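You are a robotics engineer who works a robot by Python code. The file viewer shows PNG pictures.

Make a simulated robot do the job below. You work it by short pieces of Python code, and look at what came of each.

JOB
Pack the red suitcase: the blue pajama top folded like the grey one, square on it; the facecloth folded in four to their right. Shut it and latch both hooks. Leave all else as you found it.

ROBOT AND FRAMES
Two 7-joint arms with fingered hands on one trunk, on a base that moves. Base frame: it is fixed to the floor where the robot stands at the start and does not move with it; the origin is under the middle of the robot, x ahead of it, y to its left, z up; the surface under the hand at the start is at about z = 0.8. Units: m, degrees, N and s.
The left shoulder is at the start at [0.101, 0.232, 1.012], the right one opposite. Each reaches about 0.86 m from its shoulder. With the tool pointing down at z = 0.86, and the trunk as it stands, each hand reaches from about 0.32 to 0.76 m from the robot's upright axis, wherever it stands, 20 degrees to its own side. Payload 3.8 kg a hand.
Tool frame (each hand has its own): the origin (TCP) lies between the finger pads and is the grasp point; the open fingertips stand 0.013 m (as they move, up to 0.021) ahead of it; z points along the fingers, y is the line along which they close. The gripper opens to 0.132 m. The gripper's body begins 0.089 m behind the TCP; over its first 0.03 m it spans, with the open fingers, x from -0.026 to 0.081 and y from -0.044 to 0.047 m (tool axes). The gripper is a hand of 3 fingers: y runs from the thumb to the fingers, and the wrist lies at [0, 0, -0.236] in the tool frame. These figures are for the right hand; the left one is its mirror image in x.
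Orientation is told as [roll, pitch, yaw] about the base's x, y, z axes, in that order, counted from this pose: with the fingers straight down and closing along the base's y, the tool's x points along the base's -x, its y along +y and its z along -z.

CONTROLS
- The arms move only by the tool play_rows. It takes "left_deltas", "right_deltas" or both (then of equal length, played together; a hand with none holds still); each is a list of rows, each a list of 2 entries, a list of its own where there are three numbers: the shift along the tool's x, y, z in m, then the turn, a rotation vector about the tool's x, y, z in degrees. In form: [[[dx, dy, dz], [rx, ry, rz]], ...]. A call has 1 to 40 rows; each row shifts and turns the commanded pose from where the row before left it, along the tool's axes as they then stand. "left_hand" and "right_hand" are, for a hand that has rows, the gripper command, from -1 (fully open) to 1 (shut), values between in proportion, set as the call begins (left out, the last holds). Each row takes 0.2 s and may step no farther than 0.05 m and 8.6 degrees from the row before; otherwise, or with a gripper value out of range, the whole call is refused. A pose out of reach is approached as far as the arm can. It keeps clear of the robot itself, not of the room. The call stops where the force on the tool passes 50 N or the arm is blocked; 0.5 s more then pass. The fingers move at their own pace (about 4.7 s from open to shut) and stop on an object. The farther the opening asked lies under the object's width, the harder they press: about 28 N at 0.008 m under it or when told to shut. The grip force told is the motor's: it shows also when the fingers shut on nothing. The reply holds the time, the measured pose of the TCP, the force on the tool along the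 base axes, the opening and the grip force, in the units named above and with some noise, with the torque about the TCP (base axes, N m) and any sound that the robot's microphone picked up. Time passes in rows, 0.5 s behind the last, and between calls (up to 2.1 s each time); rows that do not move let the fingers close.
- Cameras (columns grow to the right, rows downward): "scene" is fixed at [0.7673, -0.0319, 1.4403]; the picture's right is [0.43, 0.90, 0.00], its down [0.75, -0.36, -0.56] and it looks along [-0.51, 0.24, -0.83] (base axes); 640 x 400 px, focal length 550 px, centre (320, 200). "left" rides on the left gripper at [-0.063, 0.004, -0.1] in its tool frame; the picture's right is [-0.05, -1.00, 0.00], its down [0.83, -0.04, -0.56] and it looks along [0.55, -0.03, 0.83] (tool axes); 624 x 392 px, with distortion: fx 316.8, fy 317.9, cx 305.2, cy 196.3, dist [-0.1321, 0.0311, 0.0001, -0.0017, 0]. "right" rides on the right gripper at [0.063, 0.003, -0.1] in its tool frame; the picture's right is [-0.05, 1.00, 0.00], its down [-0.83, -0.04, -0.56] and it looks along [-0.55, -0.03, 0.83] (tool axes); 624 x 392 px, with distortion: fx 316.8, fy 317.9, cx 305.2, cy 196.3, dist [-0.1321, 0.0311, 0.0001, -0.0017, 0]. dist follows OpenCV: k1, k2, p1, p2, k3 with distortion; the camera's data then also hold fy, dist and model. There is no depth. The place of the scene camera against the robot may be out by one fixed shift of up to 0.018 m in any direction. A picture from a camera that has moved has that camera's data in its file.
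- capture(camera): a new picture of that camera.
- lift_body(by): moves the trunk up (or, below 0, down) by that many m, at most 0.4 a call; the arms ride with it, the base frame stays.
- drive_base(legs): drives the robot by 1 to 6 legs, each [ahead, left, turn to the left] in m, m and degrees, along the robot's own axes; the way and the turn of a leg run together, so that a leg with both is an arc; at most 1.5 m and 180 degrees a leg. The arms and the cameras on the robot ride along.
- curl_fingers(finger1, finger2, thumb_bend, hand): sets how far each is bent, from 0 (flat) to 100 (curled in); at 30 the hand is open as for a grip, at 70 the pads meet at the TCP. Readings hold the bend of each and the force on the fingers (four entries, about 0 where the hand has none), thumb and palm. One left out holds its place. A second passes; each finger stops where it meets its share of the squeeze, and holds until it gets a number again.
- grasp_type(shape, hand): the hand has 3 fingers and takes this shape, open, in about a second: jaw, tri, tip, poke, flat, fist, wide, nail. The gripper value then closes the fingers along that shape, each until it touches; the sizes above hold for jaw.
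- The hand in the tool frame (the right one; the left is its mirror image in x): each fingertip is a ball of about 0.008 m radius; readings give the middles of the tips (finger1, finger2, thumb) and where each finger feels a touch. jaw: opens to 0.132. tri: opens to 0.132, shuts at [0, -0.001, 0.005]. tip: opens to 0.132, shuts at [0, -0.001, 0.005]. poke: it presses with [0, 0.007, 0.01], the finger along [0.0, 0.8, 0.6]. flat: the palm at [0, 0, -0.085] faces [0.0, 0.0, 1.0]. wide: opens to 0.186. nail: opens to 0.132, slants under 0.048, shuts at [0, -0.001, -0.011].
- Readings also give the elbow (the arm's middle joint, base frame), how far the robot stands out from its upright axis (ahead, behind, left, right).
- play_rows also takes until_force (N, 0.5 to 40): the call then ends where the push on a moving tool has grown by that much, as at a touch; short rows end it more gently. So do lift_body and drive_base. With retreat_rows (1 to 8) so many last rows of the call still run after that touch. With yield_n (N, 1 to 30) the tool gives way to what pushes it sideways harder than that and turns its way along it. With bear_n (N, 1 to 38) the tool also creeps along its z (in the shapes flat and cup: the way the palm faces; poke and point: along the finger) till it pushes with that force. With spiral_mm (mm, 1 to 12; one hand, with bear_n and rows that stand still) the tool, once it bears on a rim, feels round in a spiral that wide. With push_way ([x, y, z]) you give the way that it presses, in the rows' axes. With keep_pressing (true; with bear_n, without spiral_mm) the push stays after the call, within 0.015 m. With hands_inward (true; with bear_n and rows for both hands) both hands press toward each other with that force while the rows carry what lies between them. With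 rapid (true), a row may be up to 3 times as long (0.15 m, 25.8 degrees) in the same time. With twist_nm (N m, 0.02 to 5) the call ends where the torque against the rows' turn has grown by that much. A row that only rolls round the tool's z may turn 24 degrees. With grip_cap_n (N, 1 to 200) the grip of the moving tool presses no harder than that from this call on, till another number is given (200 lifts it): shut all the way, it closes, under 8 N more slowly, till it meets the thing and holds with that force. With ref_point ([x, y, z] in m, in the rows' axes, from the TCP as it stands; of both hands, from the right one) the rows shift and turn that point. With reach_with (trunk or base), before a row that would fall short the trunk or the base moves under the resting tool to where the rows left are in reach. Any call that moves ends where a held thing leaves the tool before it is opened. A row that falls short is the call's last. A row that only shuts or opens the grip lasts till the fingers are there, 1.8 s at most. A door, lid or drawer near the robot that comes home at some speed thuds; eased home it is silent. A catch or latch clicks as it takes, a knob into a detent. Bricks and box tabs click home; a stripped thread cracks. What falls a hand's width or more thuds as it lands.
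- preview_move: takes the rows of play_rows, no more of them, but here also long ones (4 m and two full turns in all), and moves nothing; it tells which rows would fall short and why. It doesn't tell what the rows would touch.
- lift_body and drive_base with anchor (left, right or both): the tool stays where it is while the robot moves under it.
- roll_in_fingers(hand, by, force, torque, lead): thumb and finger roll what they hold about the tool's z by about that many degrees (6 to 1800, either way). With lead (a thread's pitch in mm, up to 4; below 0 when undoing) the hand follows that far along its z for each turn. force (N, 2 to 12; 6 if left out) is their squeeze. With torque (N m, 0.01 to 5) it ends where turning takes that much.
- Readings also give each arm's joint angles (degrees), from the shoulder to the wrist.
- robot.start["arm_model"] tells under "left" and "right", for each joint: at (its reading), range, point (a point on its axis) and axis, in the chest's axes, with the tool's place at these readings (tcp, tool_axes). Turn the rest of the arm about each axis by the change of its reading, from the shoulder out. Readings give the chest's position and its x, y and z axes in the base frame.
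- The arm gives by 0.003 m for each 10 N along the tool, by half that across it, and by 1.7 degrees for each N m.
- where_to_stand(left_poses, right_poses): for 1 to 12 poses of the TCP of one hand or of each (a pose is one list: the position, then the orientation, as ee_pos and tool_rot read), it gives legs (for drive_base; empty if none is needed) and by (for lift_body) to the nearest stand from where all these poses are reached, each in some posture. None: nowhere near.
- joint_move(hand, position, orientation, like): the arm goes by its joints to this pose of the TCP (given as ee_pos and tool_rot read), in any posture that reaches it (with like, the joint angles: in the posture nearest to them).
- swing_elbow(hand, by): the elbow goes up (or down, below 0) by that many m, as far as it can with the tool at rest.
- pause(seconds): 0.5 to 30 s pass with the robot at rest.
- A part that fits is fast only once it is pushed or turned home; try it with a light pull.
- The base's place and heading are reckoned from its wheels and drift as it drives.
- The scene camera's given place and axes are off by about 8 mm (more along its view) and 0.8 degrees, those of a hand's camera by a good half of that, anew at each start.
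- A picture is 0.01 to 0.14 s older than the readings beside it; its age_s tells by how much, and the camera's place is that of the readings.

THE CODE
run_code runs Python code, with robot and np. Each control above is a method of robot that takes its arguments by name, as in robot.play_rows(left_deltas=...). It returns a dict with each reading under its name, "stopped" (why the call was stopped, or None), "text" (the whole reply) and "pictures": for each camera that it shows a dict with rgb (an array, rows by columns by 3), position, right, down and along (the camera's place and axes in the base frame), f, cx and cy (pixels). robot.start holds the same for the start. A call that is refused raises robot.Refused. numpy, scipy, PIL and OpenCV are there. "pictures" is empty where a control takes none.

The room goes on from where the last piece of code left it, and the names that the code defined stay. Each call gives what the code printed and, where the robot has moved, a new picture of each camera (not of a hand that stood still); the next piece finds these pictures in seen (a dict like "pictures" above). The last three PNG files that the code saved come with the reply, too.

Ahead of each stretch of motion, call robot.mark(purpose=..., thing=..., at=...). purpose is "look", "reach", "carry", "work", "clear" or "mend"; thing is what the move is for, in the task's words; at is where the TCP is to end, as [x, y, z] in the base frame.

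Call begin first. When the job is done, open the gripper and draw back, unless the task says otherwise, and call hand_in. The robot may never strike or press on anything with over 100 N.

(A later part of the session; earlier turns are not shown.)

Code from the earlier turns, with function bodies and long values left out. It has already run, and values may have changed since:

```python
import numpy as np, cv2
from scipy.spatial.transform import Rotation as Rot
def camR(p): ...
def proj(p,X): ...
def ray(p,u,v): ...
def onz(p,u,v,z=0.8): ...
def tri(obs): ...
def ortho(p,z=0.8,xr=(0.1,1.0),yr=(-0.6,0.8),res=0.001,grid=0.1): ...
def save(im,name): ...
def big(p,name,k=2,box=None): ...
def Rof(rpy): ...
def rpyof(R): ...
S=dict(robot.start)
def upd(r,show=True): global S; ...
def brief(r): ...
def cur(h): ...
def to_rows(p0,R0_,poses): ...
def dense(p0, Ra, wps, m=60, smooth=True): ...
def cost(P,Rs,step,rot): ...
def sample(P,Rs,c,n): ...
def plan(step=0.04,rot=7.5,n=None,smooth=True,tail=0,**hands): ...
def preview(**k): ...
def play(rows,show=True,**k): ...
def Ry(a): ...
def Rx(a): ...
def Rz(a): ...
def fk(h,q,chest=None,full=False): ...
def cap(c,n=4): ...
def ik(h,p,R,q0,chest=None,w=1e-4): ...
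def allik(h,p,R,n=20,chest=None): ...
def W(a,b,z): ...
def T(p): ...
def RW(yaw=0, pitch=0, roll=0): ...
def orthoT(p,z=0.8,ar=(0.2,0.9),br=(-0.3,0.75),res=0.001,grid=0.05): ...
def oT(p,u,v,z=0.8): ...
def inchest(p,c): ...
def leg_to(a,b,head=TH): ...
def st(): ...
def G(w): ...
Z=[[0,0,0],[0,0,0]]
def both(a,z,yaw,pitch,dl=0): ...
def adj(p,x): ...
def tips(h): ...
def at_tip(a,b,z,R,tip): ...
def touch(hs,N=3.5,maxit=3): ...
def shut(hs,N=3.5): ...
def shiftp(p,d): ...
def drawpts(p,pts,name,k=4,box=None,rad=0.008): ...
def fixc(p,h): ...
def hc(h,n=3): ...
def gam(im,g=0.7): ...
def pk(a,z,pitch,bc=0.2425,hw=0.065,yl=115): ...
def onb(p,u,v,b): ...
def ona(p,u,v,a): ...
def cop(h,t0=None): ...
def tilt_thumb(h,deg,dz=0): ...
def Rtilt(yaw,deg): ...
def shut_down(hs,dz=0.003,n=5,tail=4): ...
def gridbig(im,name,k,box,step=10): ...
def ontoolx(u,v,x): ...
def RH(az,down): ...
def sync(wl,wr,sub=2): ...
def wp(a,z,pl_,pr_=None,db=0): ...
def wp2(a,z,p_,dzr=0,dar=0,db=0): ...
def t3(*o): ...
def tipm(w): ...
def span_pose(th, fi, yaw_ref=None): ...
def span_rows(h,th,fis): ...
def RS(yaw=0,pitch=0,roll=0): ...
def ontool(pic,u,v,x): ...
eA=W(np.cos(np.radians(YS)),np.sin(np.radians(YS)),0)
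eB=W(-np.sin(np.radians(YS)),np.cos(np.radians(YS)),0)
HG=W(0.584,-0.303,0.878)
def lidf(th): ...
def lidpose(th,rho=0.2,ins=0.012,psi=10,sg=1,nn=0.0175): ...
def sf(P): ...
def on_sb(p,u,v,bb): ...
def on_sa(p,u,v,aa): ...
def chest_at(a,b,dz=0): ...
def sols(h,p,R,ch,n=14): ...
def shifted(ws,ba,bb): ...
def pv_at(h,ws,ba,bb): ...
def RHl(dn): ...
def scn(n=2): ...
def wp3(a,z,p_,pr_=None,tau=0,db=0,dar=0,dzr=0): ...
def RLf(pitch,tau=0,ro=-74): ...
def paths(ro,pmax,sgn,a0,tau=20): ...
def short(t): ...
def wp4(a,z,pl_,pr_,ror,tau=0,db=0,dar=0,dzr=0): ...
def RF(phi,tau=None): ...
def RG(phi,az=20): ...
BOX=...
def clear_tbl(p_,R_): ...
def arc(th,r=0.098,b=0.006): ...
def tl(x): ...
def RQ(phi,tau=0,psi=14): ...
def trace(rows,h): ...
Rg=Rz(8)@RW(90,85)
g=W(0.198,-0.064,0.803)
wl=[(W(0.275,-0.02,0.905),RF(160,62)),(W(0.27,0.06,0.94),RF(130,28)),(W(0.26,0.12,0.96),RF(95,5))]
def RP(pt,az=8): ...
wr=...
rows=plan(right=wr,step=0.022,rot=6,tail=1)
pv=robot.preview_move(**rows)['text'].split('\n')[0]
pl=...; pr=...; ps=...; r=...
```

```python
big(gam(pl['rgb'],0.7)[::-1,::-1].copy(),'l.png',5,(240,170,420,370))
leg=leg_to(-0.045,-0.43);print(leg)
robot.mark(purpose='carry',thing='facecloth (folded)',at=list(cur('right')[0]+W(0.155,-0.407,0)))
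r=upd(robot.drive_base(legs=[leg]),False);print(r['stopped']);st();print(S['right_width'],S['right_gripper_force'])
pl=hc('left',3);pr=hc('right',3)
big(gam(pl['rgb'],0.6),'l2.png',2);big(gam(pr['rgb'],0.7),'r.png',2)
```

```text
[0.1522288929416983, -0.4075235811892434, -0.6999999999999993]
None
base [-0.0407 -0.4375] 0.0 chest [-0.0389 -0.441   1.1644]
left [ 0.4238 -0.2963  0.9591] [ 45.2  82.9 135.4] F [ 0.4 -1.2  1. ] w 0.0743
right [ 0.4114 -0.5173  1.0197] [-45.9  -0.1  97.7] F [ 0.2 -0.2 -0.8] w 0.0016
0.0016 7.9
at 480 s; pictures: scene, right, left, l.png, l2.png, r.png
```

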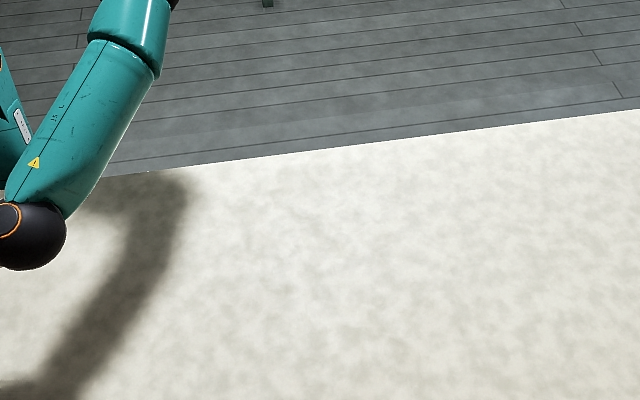

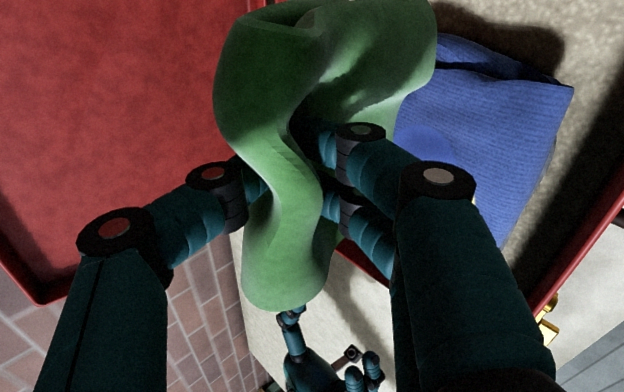

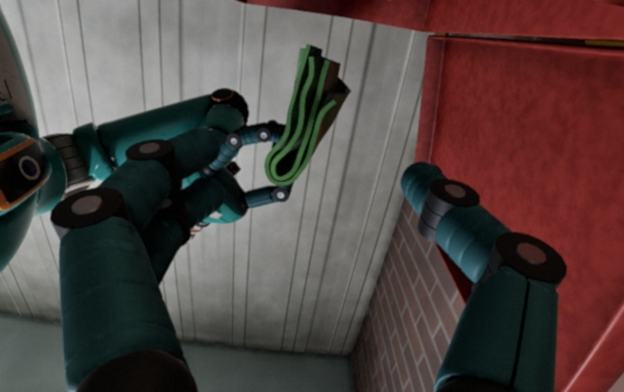

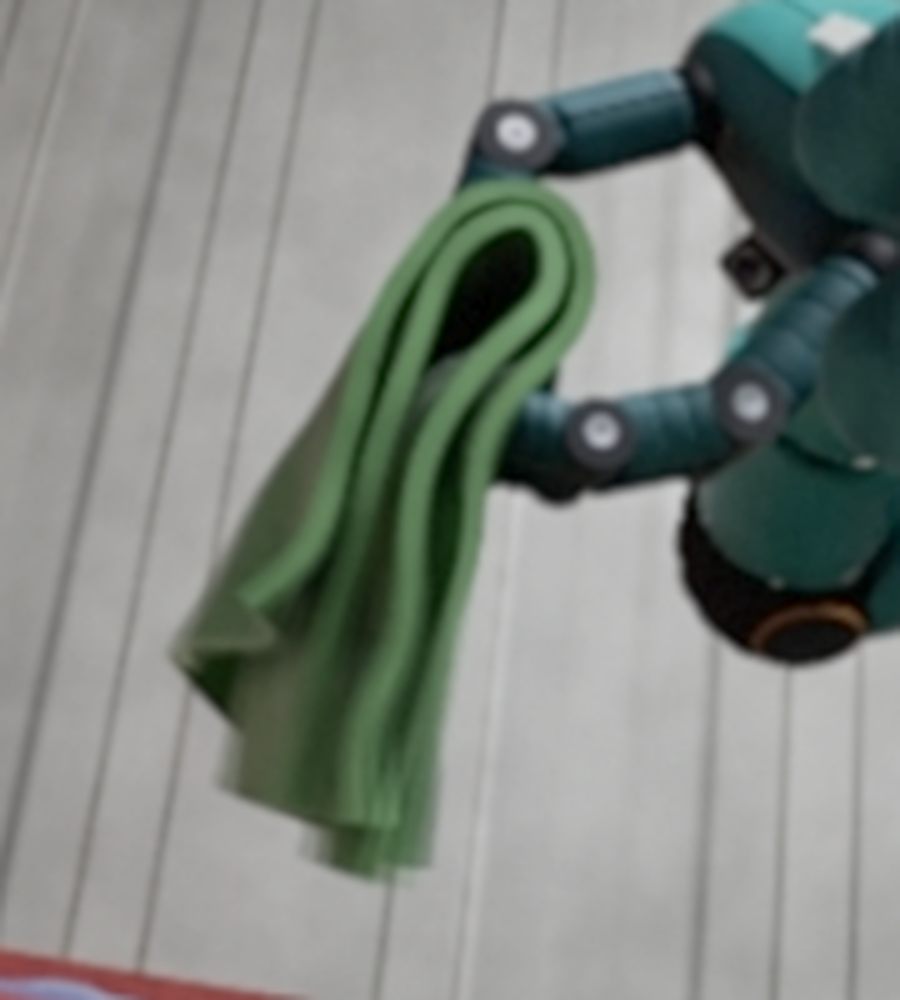

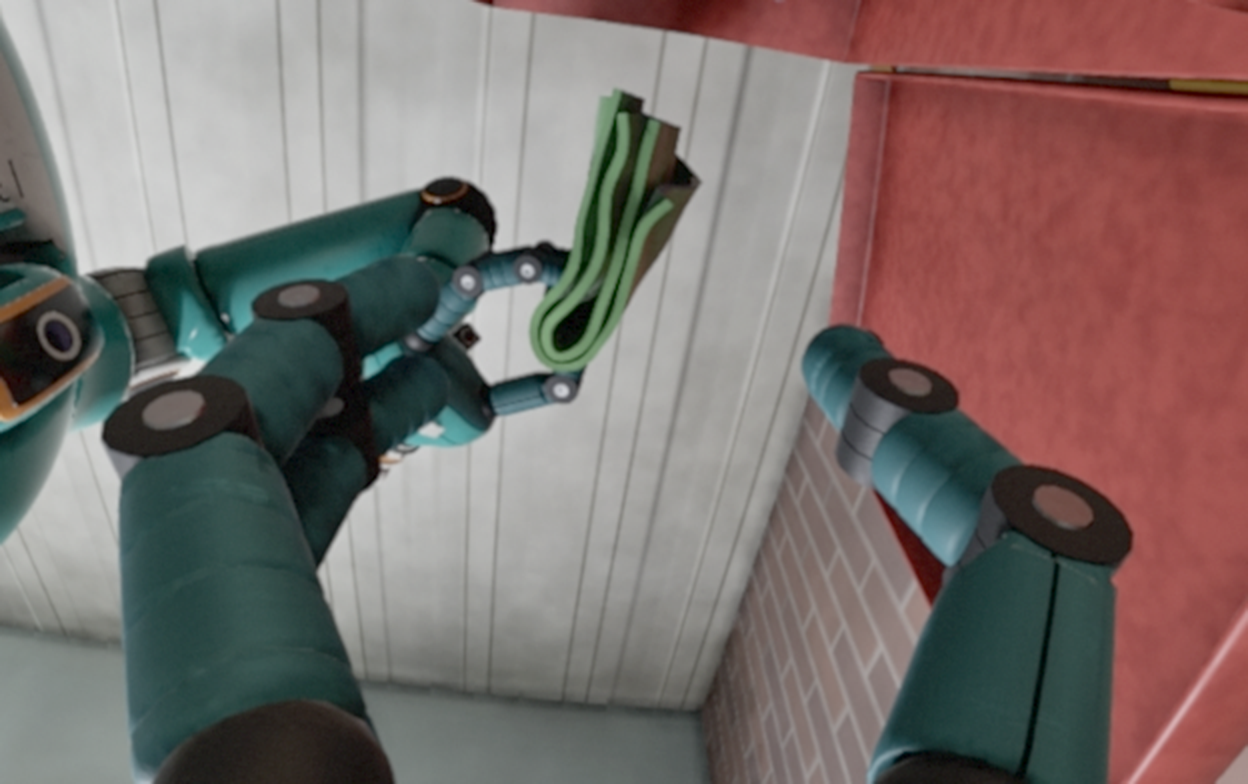

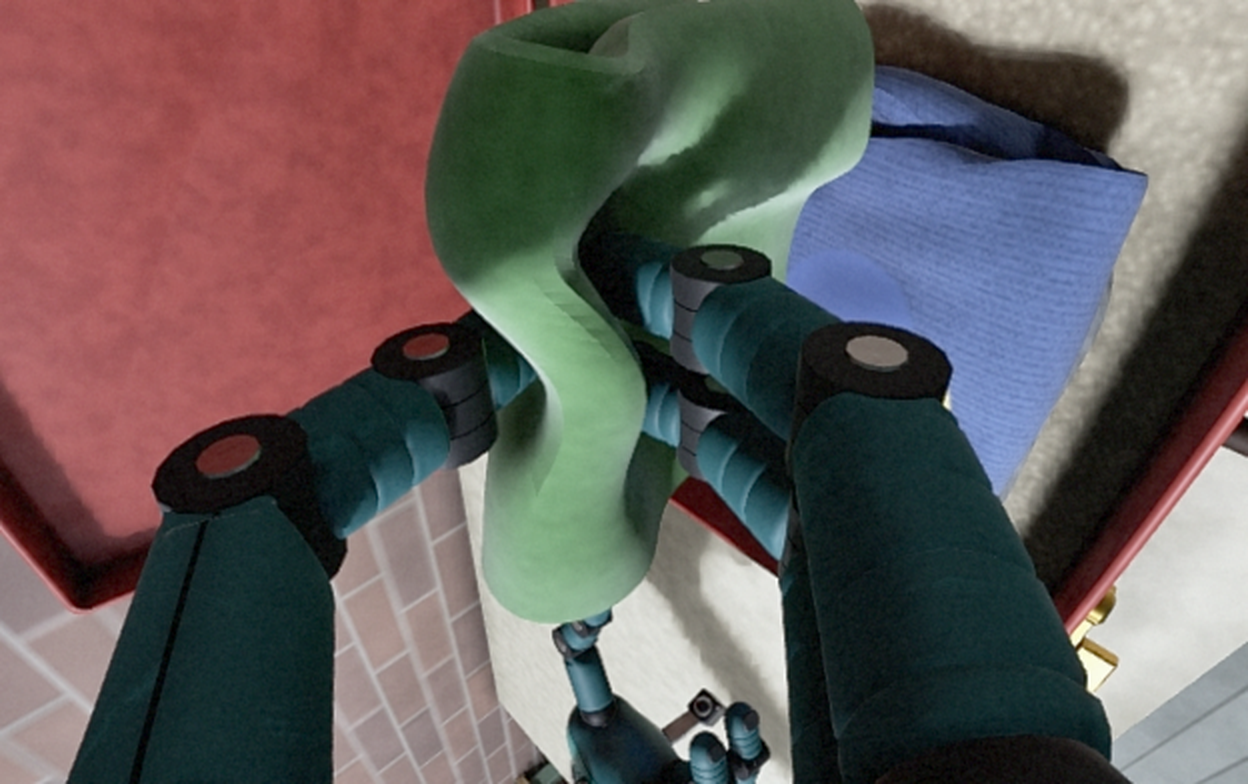

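```python
print('front rim',oT(pr,622,200,0.875).round(3),oT(pr,535,312,0.875).round(3))
print('left rim',oT(pr,340,250,0.875).round(3),oT(pr,386,286,0.875).round(3))
print('blue corner',oT(pr,573,88,0.86).round(3),oT(pr,440,34,0.85).round(3))
print('hinge gap',oT(pr,263,2,0.878).round(3),'left cam hinge',oT(pl,440,34,0.878).round(3),oT(pl,600,43,0.878).round(3))
print('lid corner',ona(pr,40,303,0.645).round(3))
print('left tab',oT(pr,549,333,0.85).round(3))
for n,(u,v),b in(('lower B end',(306,47),-0.46),('lower T end',(312,57),-0.455),('top T',(327,61),-0.465),('top B',(335,102),-0.465),('tube end',(349,91),-0.575),('lower tube',(320,50),-0.575),('loop',(277,183),-0.46)):
    print(n,onb(pl,u,v,b).round(3))
print(HG,eA,eB)
```

```text
front rim [ 0.3   -0.493  0.875] [ 0.296 -0.385  0.875]
left rim [ 0.483 -0.301  0.875] [ 0.415 -0.299  0.875]
blue corner [ 0.351 -0.537  0.86 ] [ 0.444 -0.544  0.85 ]
hinge gap [ 0.612 -0.545  0.878] left cam hinge [ 0.633 -0.73   0.878] [ 0.609 -0.397  0.878]
lid corner [ 0.645 -0.295  1.166]
left tab [ 0.271 -0.35   0.85 ]
lower B end [ 0.418 -0.46   0.92 ]
lower T end [ 0.424 -0.455  0.926]
top T [ 0.437 -0.465  0.928]
top B [ 0.449 -0.465  0.96 ]
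tube end [ 0.478 -0.575  0.967]
lower tube [ 0.437 -0.575  0.926]
loop [ 0.407 -0.46   1.042]
[ 0.4802 -0.4497  0.878 ] [ 0.9763 -0.2164  0.    ] [0.2164 0.9763 0.    ]
at 480 s; pictures: none, as the robot has not moved
```

```python
def sb(a): return -0.642+(a-0.46)*np.tan(np.radians(3.2))
wr=[(W(0.46,-0.61,1.005),RP(52,6)),(W(0.515,sb(0.515),0.965),RP(56,6)),(W(0.525,sb(0.525),0.922),RP(56,6)),(W(0.492,sb(0.492),0.894),RP(53,6)),(W(0.46,sb(0.46),0.868),RP(47,6)),(W(0.43,sb(0.43),0.838),RP(39,6))]
rows=plan(right=wr,step=0.016,rot=6,tail=1)
pv=robot.preview_move(**rows)['text'].split('\n')[0];print(len(rows['right_deltas']),pv)
def clr_case(p_,R_,h='right'):
    m=9
    for c in BOX:
        q=p_+R_@(np.array(c)*([-1,1,1] if h=='right' else 1));a,b,z=T(q)
        af=0.304+(-0.493-b)*np.tan(np.radians(3.2));br=-0.740+(a-0.46)*np.tan(np.radians(3.2))
        dz=max(0,z-0.877)
        m=min(m,np.hypot(max(0,abs(a-af)-0.004),dz),np.hypot(max(0,abs(b-br)-0.004),dz))
    return round(float(m),3)
print([clr_case(*x) for x in trace(rows,'right')])
if pv.startswith('every'):
    robot.mark(purpose='carry',thing='facecloth (folded)',at=list(wr[-1][0]))
    r=play(rows,show=False);print(r['stopped']);st()
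    pr=hc('right',3);big(gam(pr['rgb'],0.6),'r.png',2)
```

```text
23 every row is in reach
[0.131, 0.132, 0.131, 0.131, 0.13, 0.13, 0.129, 0.129, 0.118, 0.106, 0.095, 0.085, 0.077, 0.072, 0.065, 0.056, 0.049, 0.042, 0.035, 0.029, 0.022, 0.015, 0.015]
None
base [-0.0407 -0.4376] 0.0 chest [-0.0396 -0.4409  1.165 ]
left [ 0.4238 -0.2962  0.9592] [ 45.2  82.9 135.4] F [ 0.4 -1.3  0.7] w 0.0743
right [ 0.4291 -0.6439  0.8378] [-38.8   0.   96.1] F [ 0.4  0.1 -0.5] w 0.0016
at 485 s; pictures: scene, right, r.png
```

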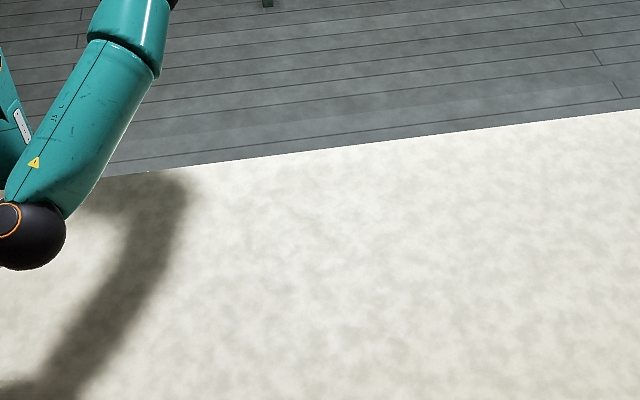

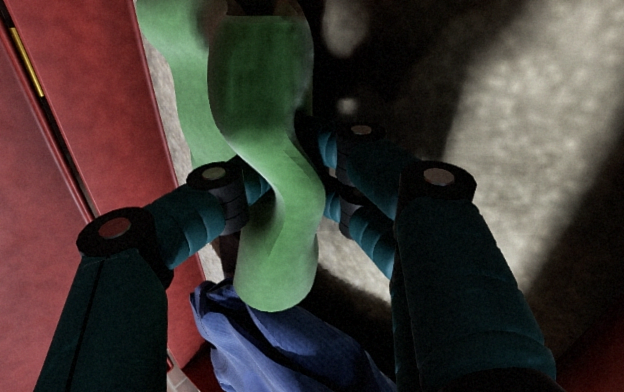

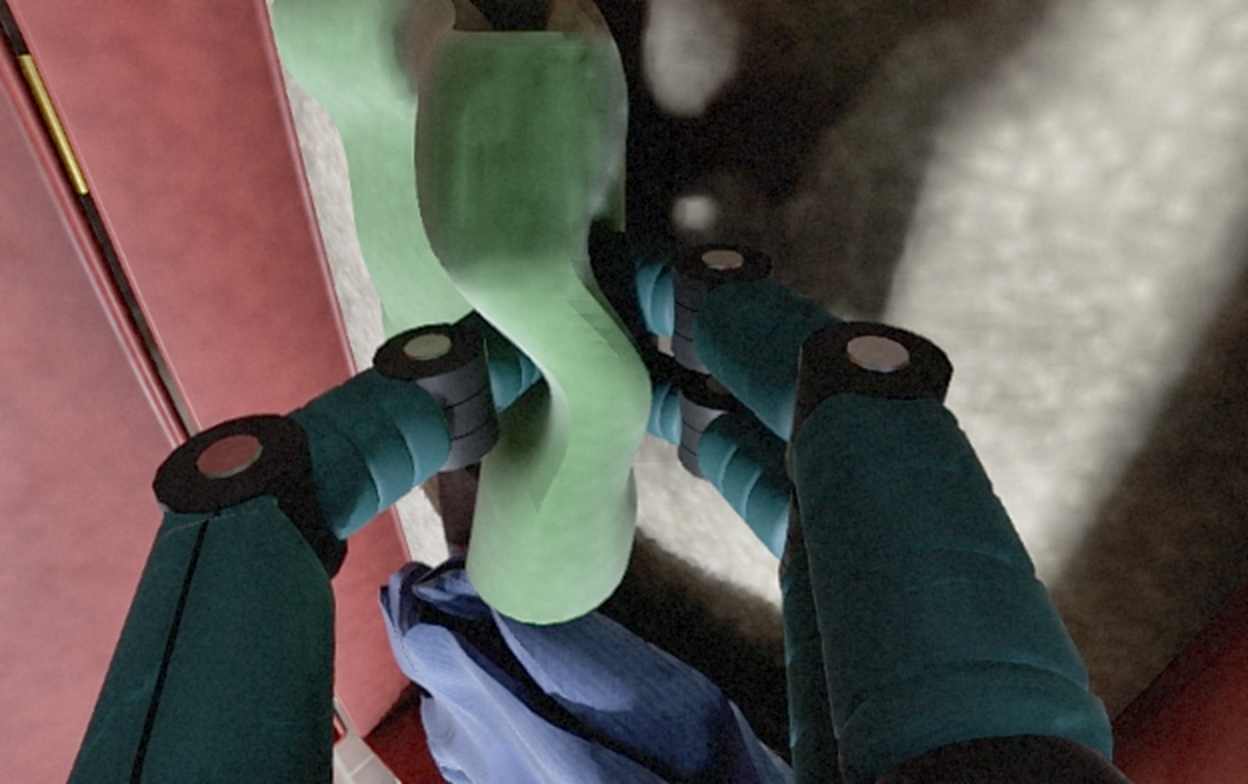

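```python
p,R=cur('right')
w0=[(p+W(-0.003,0,0.004),R)]
wr=[(W(0.408,-0.645,0.846),RP(37,6)),(W(0.396,-0.648,0.866),RP(30,6)),(W(0.40,-0.67,0.90),RP(18,5)),(W(0.44,-0.715,0.915),RP(0,3))]
rows=plan(right=w0+wr,step=0.015,rot=6,tail=1)
print([clr_case(*x) for x in trace(rows,'right')]);print(robot.preview_move(**rows)['text'].split('\n')[0])
robot.mark(purpose='clear',thing='facecloth',at=list(wr[-1][0]))
r=play(plan(right=w0,n=3,tail=2),show=False,right_hand=G(0.036));print(r['stopped'],S['right_width'])
pr0=hc('right',2);big(gam(pr0['rgb'],0.6),'r0.png',1.5)
r=play(plan(right=wr,step=0.015,rot=6,tail=1),show=False,right_hand=G(0.05));print(r['stopped']);st()
pr=hc('right',3);big(gam(pr['rgb'],0.6),'r.png',2)
```

```text
[0.012, 0.01, 0.004, 0.02, 0.03, 0.041, 0.048, 0.048, 0.052, 0.058, 0.058]
every row is in reach
None 0.0365
None
base [-0.0407 -0.4376] 0.0 chest [-0.0396 -0.441   1.1646]
left [ 0.4236 -0.2962  0.9593] [ 45.   82.9 135.3] F [ 0.4 -1.1  1.1] w 0.0743
right [ 0.4392 -0.7152  0.9154] [-0.1 -0.2 92.7] F [ 0.1 -0.1 -0.1] w 0.049
at 489 s; pictures: scene, right, r0.png, r.png
```

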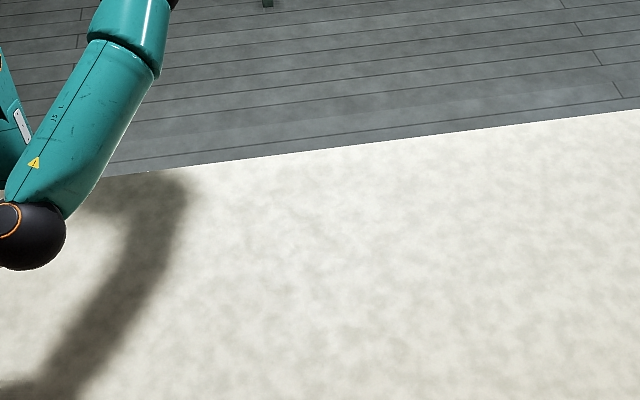

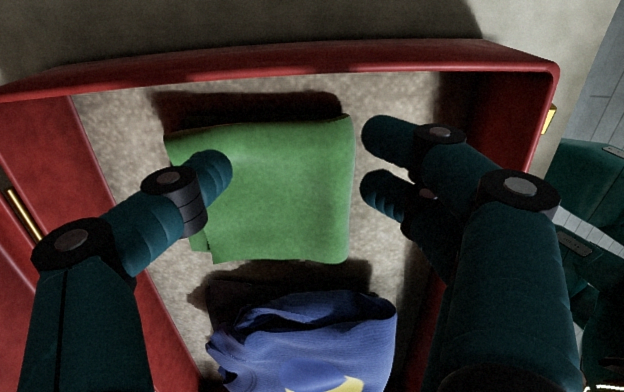

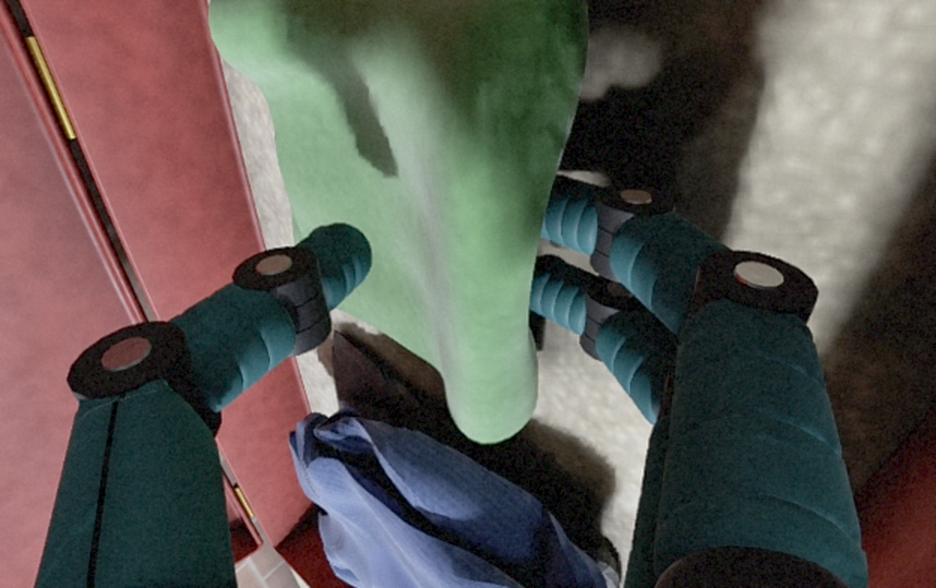

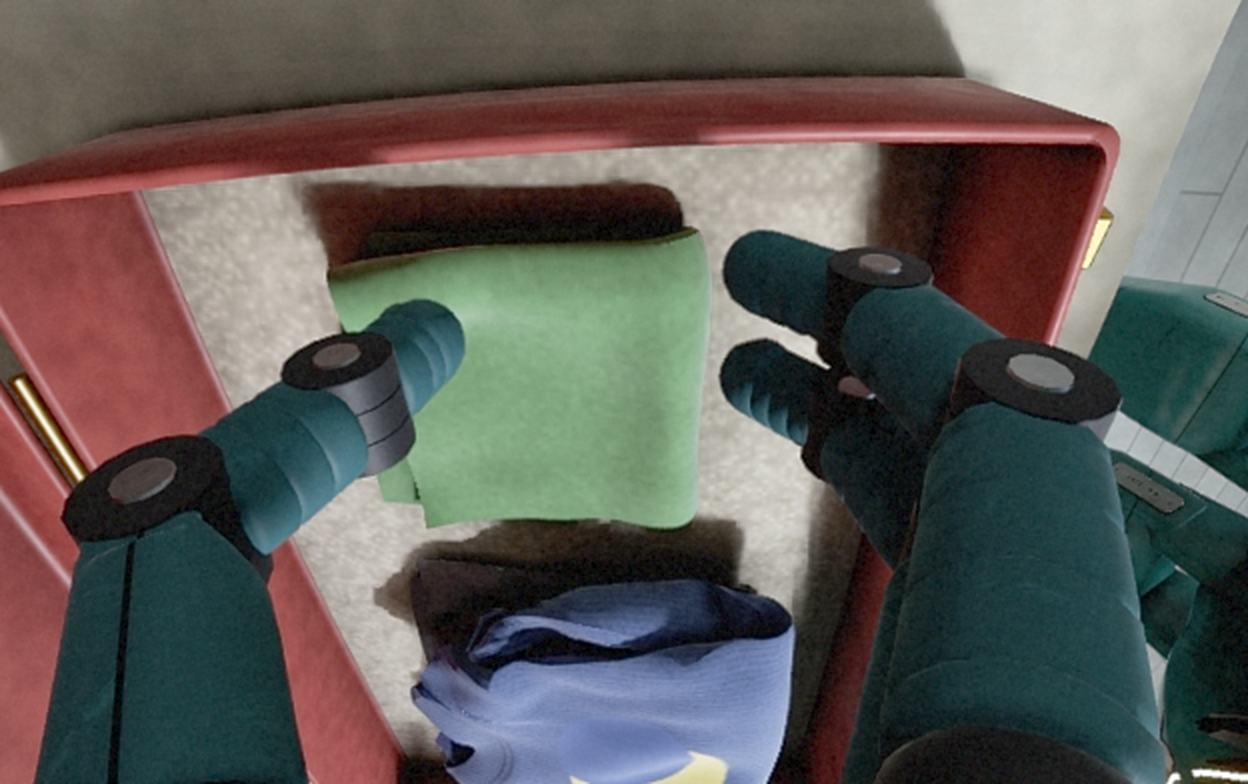

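```python
pr=hc('right',6)
big(gam(pr['rgb'],0.42),'r.png',5,(140,70,390,290))
for n,(u,v),z in(('top tube far',(164,136),0.83),('crease right',(351,116),0.822),('crease left',(346,260),0.825),('top left far',(213,263),0.835),('T corner',(191,250),0.822),('lower tube far',(184,118),0.813)):
    print(n,oT(pr,u,v,z).round(3))
print('rim corner',oT(pr,557,63,0.875).round(3),'rim far',oT(pr,2,94,0.875).round(3),'front rim',oT(pr,530,168,0.875).round(3))
print('grey corner',oT(pr,210,280,0.82).round(3),'blue',oT(pr,396,310,0.865).round(3),oT(pr,207,345,0.86).round(3))
save(gam(orthoT(pr,z=0.822,ar=(0.28,0.62),br=(-0.76,-0.46),res=0.0004,grid=0.02),0.6),'o.png')
```

```text
top tube far [ 0.528 -0.695  0.83 ]
crease right [ 0.407 -0.704  0.822]
crease left [ 0.402 -0.578  0.825]
top left far [ 0.513 -0.585  0.835]
T corner [ 0.535 -0.587  0.822]
lower tube far [ 0.519 -0.7    0.813]
rim corner [ 0.319 -0.751  0.875] rim far [ 0.586 -0.739  0.875] front rim [ 0.312 -0.696  0.875]
grey corner [ 0.526 -0.546  0.82 ] blue [ 0.364 -0.562  0.865] [ 0.528 -0.501  0.86 ]
at 489 s; pictures: r.png, o.png
```

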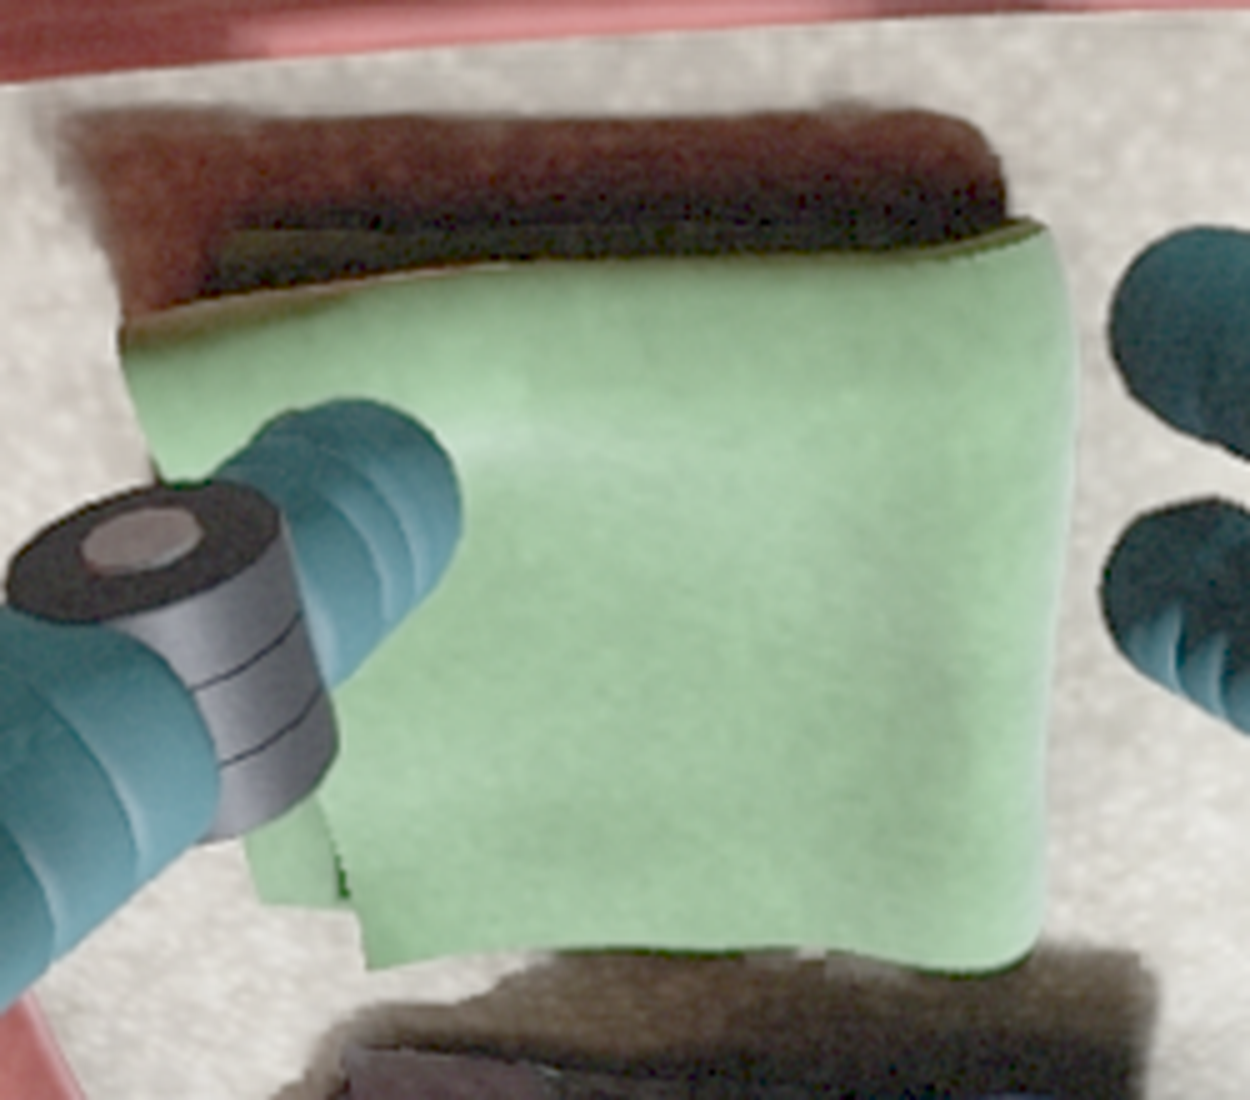

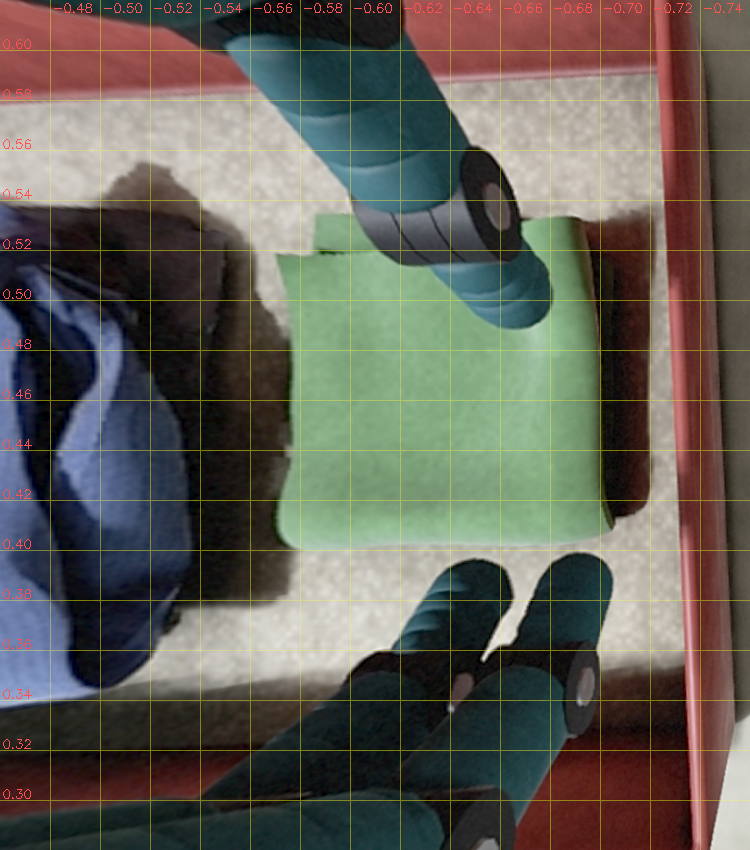

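```python
HG=W(0.588,-0.296,0.878)
for rho in(0.2,0.23,0.26):
    pre=lidpose(102,rho,-0.045,17,-1)
    wl=[(W(0.50,-0.245,1.01),RF(98,3)),pre]+[lidpose(t,rho,0.012,17,-1) for t in(102,90,75,60,45,30,15,4)]+[lidpose(4,rho,-0.04,17,-1)]
    rows=plan(left=wl,step=0.05,rot=10,smooth=False)
    print(rho,T(pre[0]).round(3),len(rows['left_deltas']),short(robot.preview_move(**rows)['text'].split('\n')[0])[:200])
R=RH(58,42);print(T(R[:,0]).round(2),T(R[:,1]).round(2),T(R[:,2]).round(2))
```

```text
0.2 [ 0.644 -0.248  1.07 ] 18 ok
0.23 [ 0.65  -0.247  1.099] 18 ok
0.26 [ 0.657 -0.247  1.129] 19 ok
[0.35 0.57 0.74] [ 0.85 -0.53 -0.  ] [ 0.39  0.63 -0.67]
at 489 s; pictures: scene
```

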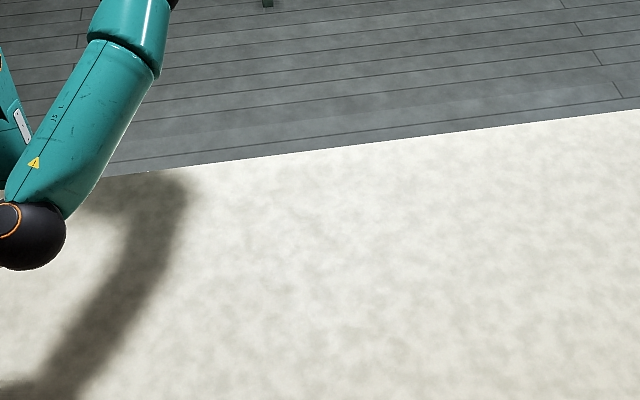

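```python
for az,pt,pos in((58,58,(0.255,-0.80,0.93)),(50,58,(0.235,-0.78,0.925)),(45,60,(0.215,-0.76,0.915)),(40,55,(0.23,-0.75,0.92))):
    R=RP(pt,az)
    wr=[(W(0.36,-0.78,0.95),RP(25,25)),(W(*pos),R),(W(0.297,-0.683,0.8955),RP(60,az)),(W(0.297,-0.655,0.943),RP(60,az))]
    rows=plan(right=wr,step=0.04,rot=8,smooth=False)
    print(az,pt,pos,len(rows['right_deltas']),short(robot.preview_move(**rows)['text'].split('\n')[0])[:200])
```

```text
58 58 (0.255, -0.8, 0.93) 15 right hand would fall short: row 6, 7, 8, 9, 10 (row 6: joint 7 at its end (1 is at the shoulder); short by 0.013 m and 5.0 degrees; another posture o
50 58 (0.235, -0.78, 0.925) 14 right hand would fall short: row 6, 7, 8, 9 (row 6: joint 7 at its end (1 is at the shoulder); short by 0.011 m and 3.0 degrees; another posture of th
45 60 (0.215, -0.76, 0.915) 14 right hand would fall short: row 12, 13, 14 (row 12: joint 3, 7 at its end (1 is at the shoulder); short by 0.039 m and 0.0 degrees; another posture o
40 55 (0.23, -0.75, 0.92) 13 right hand would fall short: row 8, 9, 13 (row 8: joint 1, 4, 7 at its end (1 is at the shoulder); short by 0.02 m and 5.0 degrees; the last pose is i
at 489 s; pictures: scene
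```

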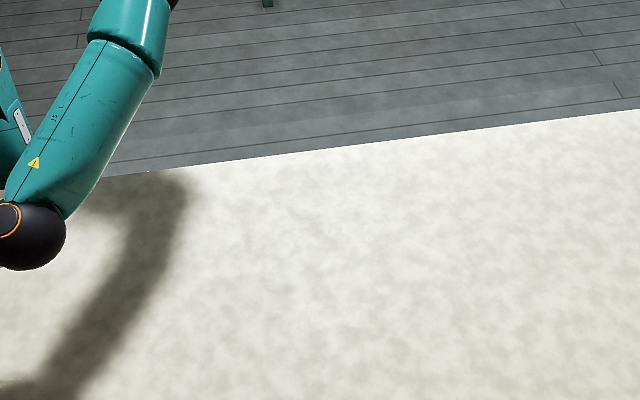

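```python
print(S['right_joint angles'],S['left_joint angles'])
print([ (j['range']) for j in robot.start['arm_model']['right']['joints']] if 'joints' in robot.start['arm_model']['right'] else robot.start['arm_model']['right'].keys())
def RR(pt,az,roll): return RP(pt,az)@Rz(roll)
for roll in(0,30,60,90,135,180):
  for ba in(-0.0407,-0.14):
    for az in(35,58):
        R=RR(58,az,roll)
        mid=Rot.from_rotvec(Rot.from_matrix(R@cur('right')[1].T).as_rotvec()*0.45).as_matrix()@cur('right')[1]
        wr=[(W(0.36,-0.78,0.95),mid),(W(0.255,-0.78,0.925),R),(W(0.29,-0.70,0.85),R),(W(0.29,-0.665,0.90),R)]
        print(roll,ba,az,T(R[:,1]).round(2),short(pv_at('right',wr,ba,-0.4376)[1])[:130])
```

```text
[67.4, 65.1, -46.0, 101.3, 81.9, -97.2, -135.0] [47.5, 65.2, -47.3, 88.4, -17.0, 60.0, -6.8]
dict_keys(['at', 'range', 'point', 'axis', 'slides', 'tcp', 'tool_axes'])
0 -0.0407 35 [-0.43 -0.3  -0.85] right hand would fall short: row 5, 6 (row 5: joint 3, 7 at its end (1 is at the shoulder); short by 0.063 m and 0.0 degrees; the 
0 -0.0407 58 [-0.28 -0.45 -0.85] right hand would fall short: row 3, 4, 5, 6, 7 (row 3: joint 7 at its end (1 is at the shoulder); short by 0.031 m and 13.0 degree
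0 -0.14 35 [-0.43 -0.3  -0.85] ok
0 -0.14 58 [-0.28 -0.45 -0.85] right hand would fall short: row 3, 4, 5, 6, 7 (row 3: joint 7 at its end (1 is at the shoulder); short by 0.025 m and 14.0 degree
30 -0.0407 35 [-0.66  0.15 -0.73] right hand would fall short: row 4, 6 (row 4: joint 7 at its end (1 is at the shoulder); short by 0.018 m and 5.0 degrees; the las
30 -0.0407 58 [-0.67 -0.12 -0.73] right hand would fall short: row 3, 4, 5, 6 (row 3: joint 7 at its end (1 is at the shoulder); short by 0.026 m and 8.0 degrees; a
30 -0.14 35 [-0.66  0.15 -0.73] ok
30 -0.14 58 [-0.67 -0.12 -0.73] right hand would fall short: row 3, 4, 5, 6 (row 3: joint 7 at its end (1 is at the shoulder); short by 0.033 m and 11.0 degrees; 
60 -0.0407 35 [-0.71  0.56 -0.42] right hand would fall short: row 6 (row 6: joint 4 at its end (1 is at the shoulder); short by 0.031 m and 0.0 degrees; the last p
60 -0.0407 58 [-0.87  0.23 -0.42] right hand would fall short: row 5 (row 5: joint 7 at its end (1 is at the shoulder); short by 0.079 m and 0.0 degrees; another po
60 -0.14 35 [-0.71  0.56 -0.42] ok
60 -0.14 58 [-0.87  0.23 -0.42] ok
90 -0.0407 35 [-0.57  0.82  0.  ] right hand would fall short: row 7 (row 7: joint 4 at its end (1 is at the shoulder); short by 0.031 m and 0.0 degrees; the last p
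90 -0.0407 58 [-0.85  0.53  0.  ] ok
90 -0.14 35 [-0.57  0.82  0.  ] ok
90 -0.14 58 [-0.85  0.53  0.  ] ok
135 -0.0407 35 [-0.1   0.79  0.6 ] right hand would fall short: row 9 (row 9: joint 4 at its end (1 is at the shoulder); short by 0.031 m and 0.0 degrees; the last p
135 -0.0407 58 [-0.4   0.69  0.6 ] ok
135 -0.14 35 [-0.1   0.79  0.6 ] ok
135 -0.14 58 [-0.4   0.69  0.6 ] ok
180 -0.0407 35 [0.43 0.3  0.85] right hand would fall short: row 11 (row 11: joint 4 at its end (1 is at the shoulder); short by 0.032 m and 0.0 degrees; the last
180 -0.0407 58 [0.28 0.45 0.85] ok
180 -0.14 35 [0.43 0.3  0.85] ok
180 -0.14 58 [0.28 0.45 0.85] ok
at 489 s; pictures: scene
```

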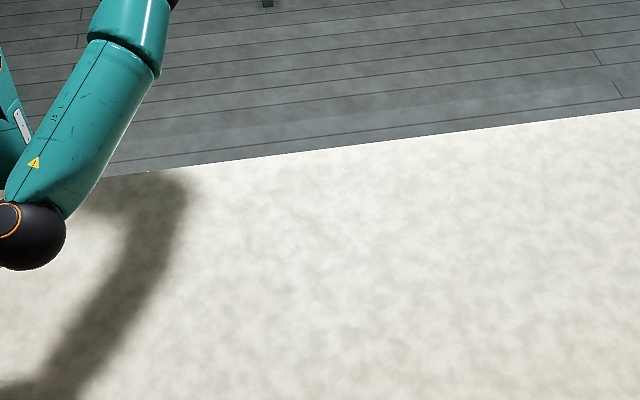

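```python
rho=0.25
pre=lidpose(102,rho,-0.05,17,-1)
wl=[(W(0.50,-0.25,1.02),RF(98,3)),(W(0.60,-0.238,1.095),pre[1]),pre]
R=RR(58,55,180);Rc=cur('right')[1]
mid=Rot.from_rotvec(Rot.from_matrix(R@Rc.T).as_rotvec()*0.5).as_matrix()@Rc
wr=[(W(0.355,-0.775,0.955),mid),(W(0.25,-0.785,0.925),R)]
rows=plan(left=wl,right=wr,step=0.035,rot=8,tail=1)
pv=robot.preview_move(**rows)['text'].split('\n')[0];print(len(rows['right_deltas']),pv)
print([round(min(T(a+Ra@(np.array(c)*[-1,1,1]))[2] for c in list(BOX)+[np.zeros(3)]),3) for a,Ra in trace(rows,'right')])
if pv.startswith('every'):
    robot.mark(purpose='reach',thing='suitcase lid',at=list(pre[0]))
    r=play(rows,show=False,left_hand=G(0.075),right_hand=G(0.075));print(r['stopped']);st()
    pl=hc('left',3);pr2=hc('right',4)
    big(gam(pl['rgb'],0.6),'l.png',2);big(gam(pr2['rgb'],0.6),'r.png',2)
```

```text
18 every row is in reach
[np.float64(0.92), np.float64(0.925), np.float64(0.929), np.float64(0.934), np.float64(0.939), np.float64(0.943), np.float64(0.948), np.float64(0.953), np.float64(0.953), np.float64(0.946), np.float64(0.937), np.float64(0.929), np.float64(0.922), np.float64(0.915), np.float64(0.908), np.float64(0.903), np.float64(0.898), np.float64(0.898)]
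None
base [-0.0407 -0.4376] 0.09999999999999964 chest [-0.0396 -0.4407  1.165 ]
left [ 0.6543 -0.2422  1.1185] [  90.1   77.2 -160. ] F [ 0.3 -1.   0.9] w 0.0743
right [ 0.2514 -0.7857  0.9253] [ 58.   -0.3 -34.8] F [ 0.1 -0.1 -0.4] w 0.0745
at 493 s; pictures: scene, right, left, l.png, r.png
```

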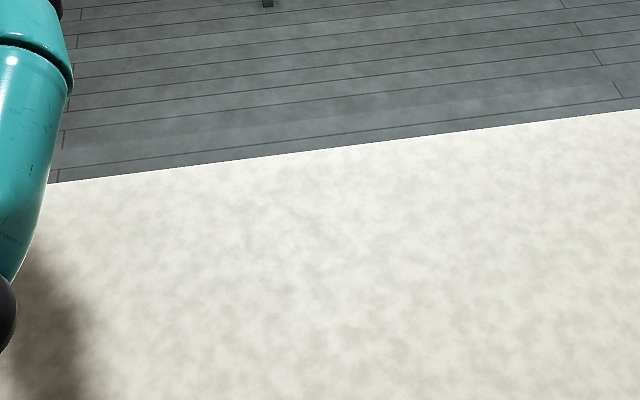

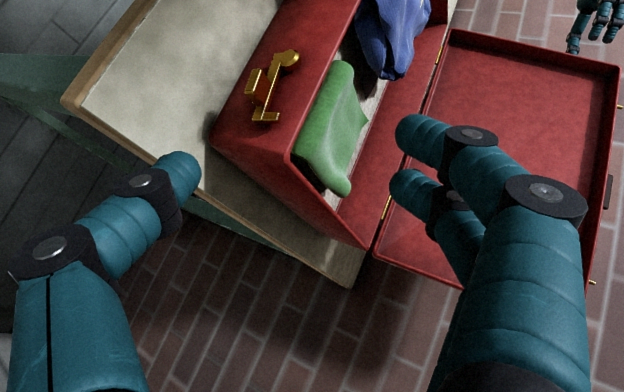

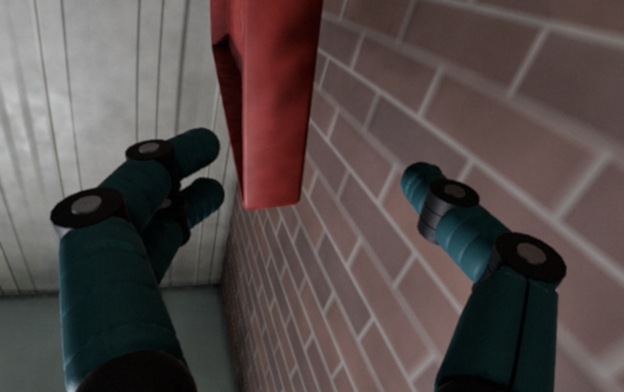

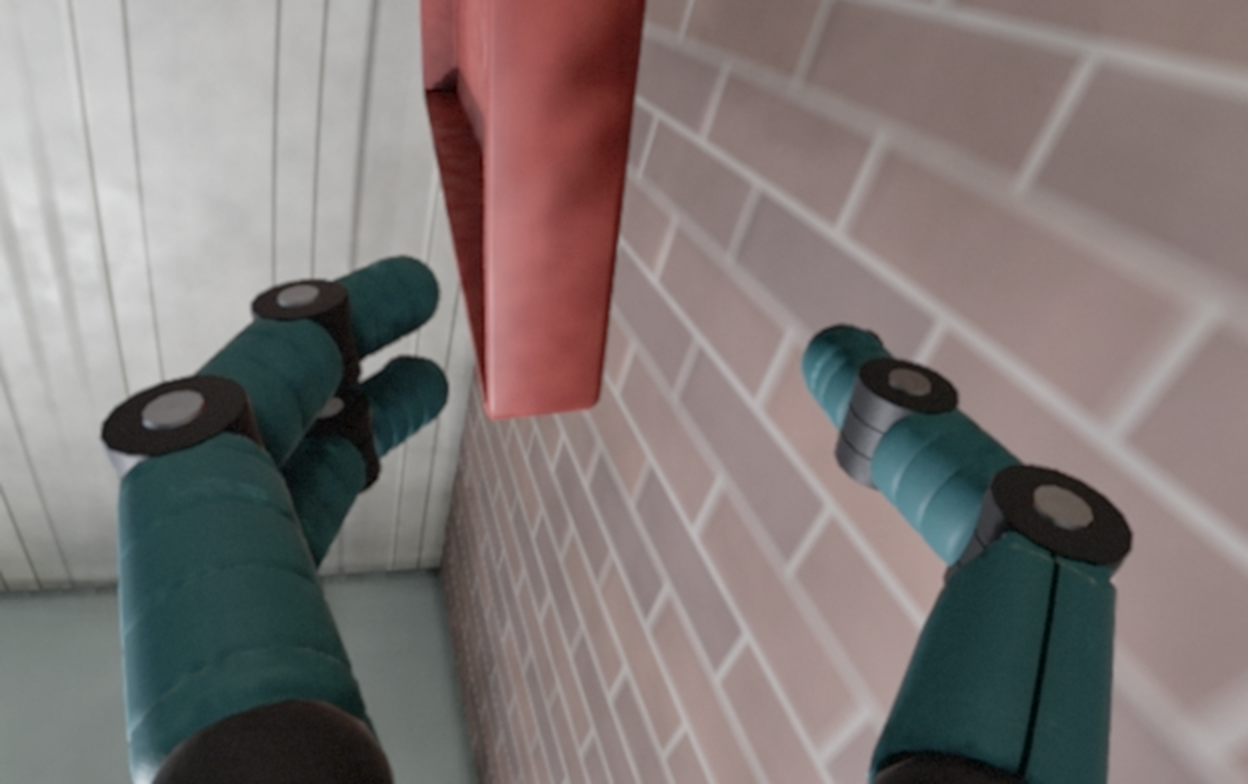

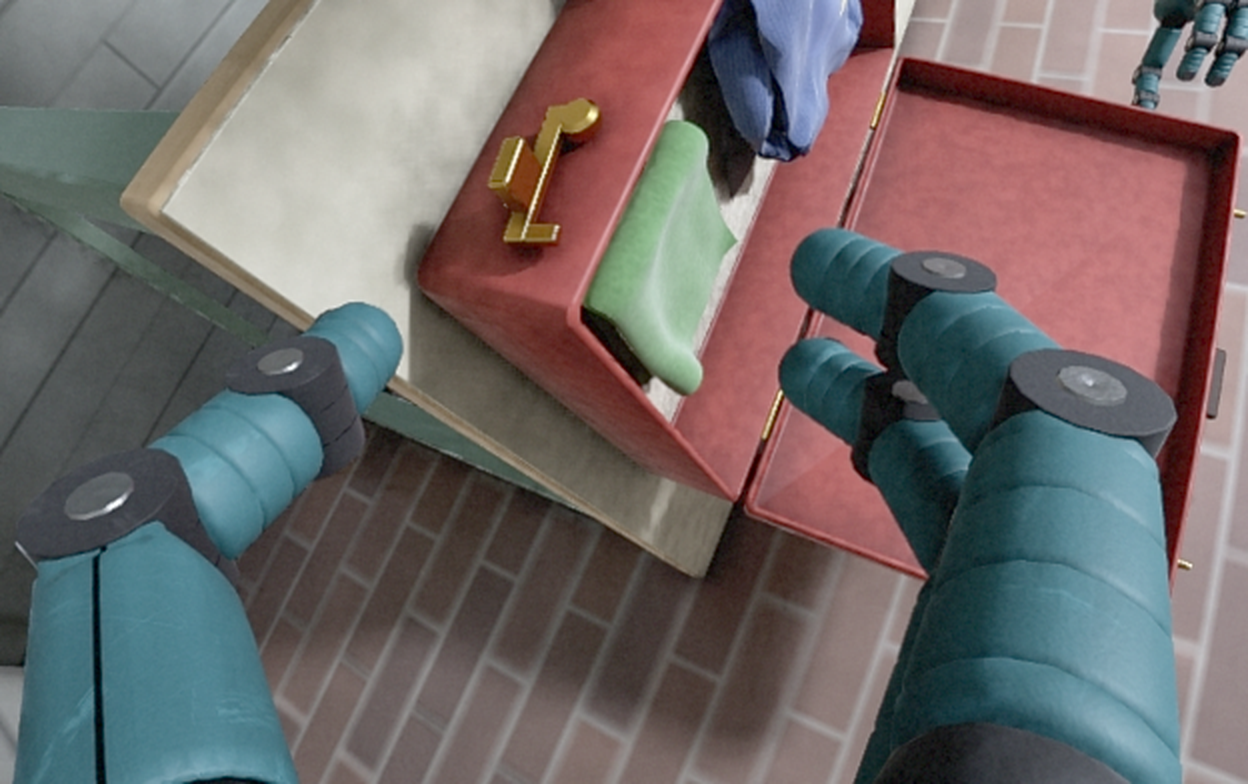

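```python
pr2=hc('right',6)
def rot90(im): return np.ascontiguousarray(np.rot90(im))
gridbig(pr2['rgb'],'r.png',6,(280,0,440,215))
gridbig(pr2['rgb'],'h.png',10,(230,35,320,135))
print('top left far',t3((pr,213,263),(pr2,368,119)))
print('top tube far',t3((pr,164,137),(pr2,346,195)))
print('lower tube far',t3((pr,184,118),(pr2,322,192)))
print('crease left',t3((pr,338,261),(pr2,345,62)))
print('rim corner',t3((pr,557,63),(pr2,286,160)))
# lid
for n,(u,v) in(('rim top',(245,208)),('panel top',(299,202)),('rim low',(243,2)),('panel low',(321,2))):
    print(n,onb(pl,u,v,-0.292).round(4))
print('lid corner',t3((pl,245,208),(pr2,619,66)))
```

```text
top left far (array([ 0.5149, -0.5814,  0.8301]), array([0.0014, 0.0014]))
top tube far (array([ 0.5239, -0.6971,  0.8391]), array([0.0008, 0.0008]))
lower tube far (array([ 0.5218, -0.7004,  0.8072]), array([0.0019, 0.0019]))
crease left (array([ 0.4092, -0.5797,  0.8233]), array([0.0031, 0.0031]))
rim corner (array([ 0.3183, -0.7528,  0.8728]), array([0.002, 0.002]))
rim top [ 0.6464 -0.292   1.1692]
panel top [ 0.6785 -0.292   1.1643]
rim low [ 0.6272 -0.292   1.0677]
panel low [ 0.6587 -0.292   1.0598]
lid corner (array([ 0.6472, -0.2913,  1.1667]), array([0.002, 0.002]))
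at 493 s; pictures: r.png, h.png
```

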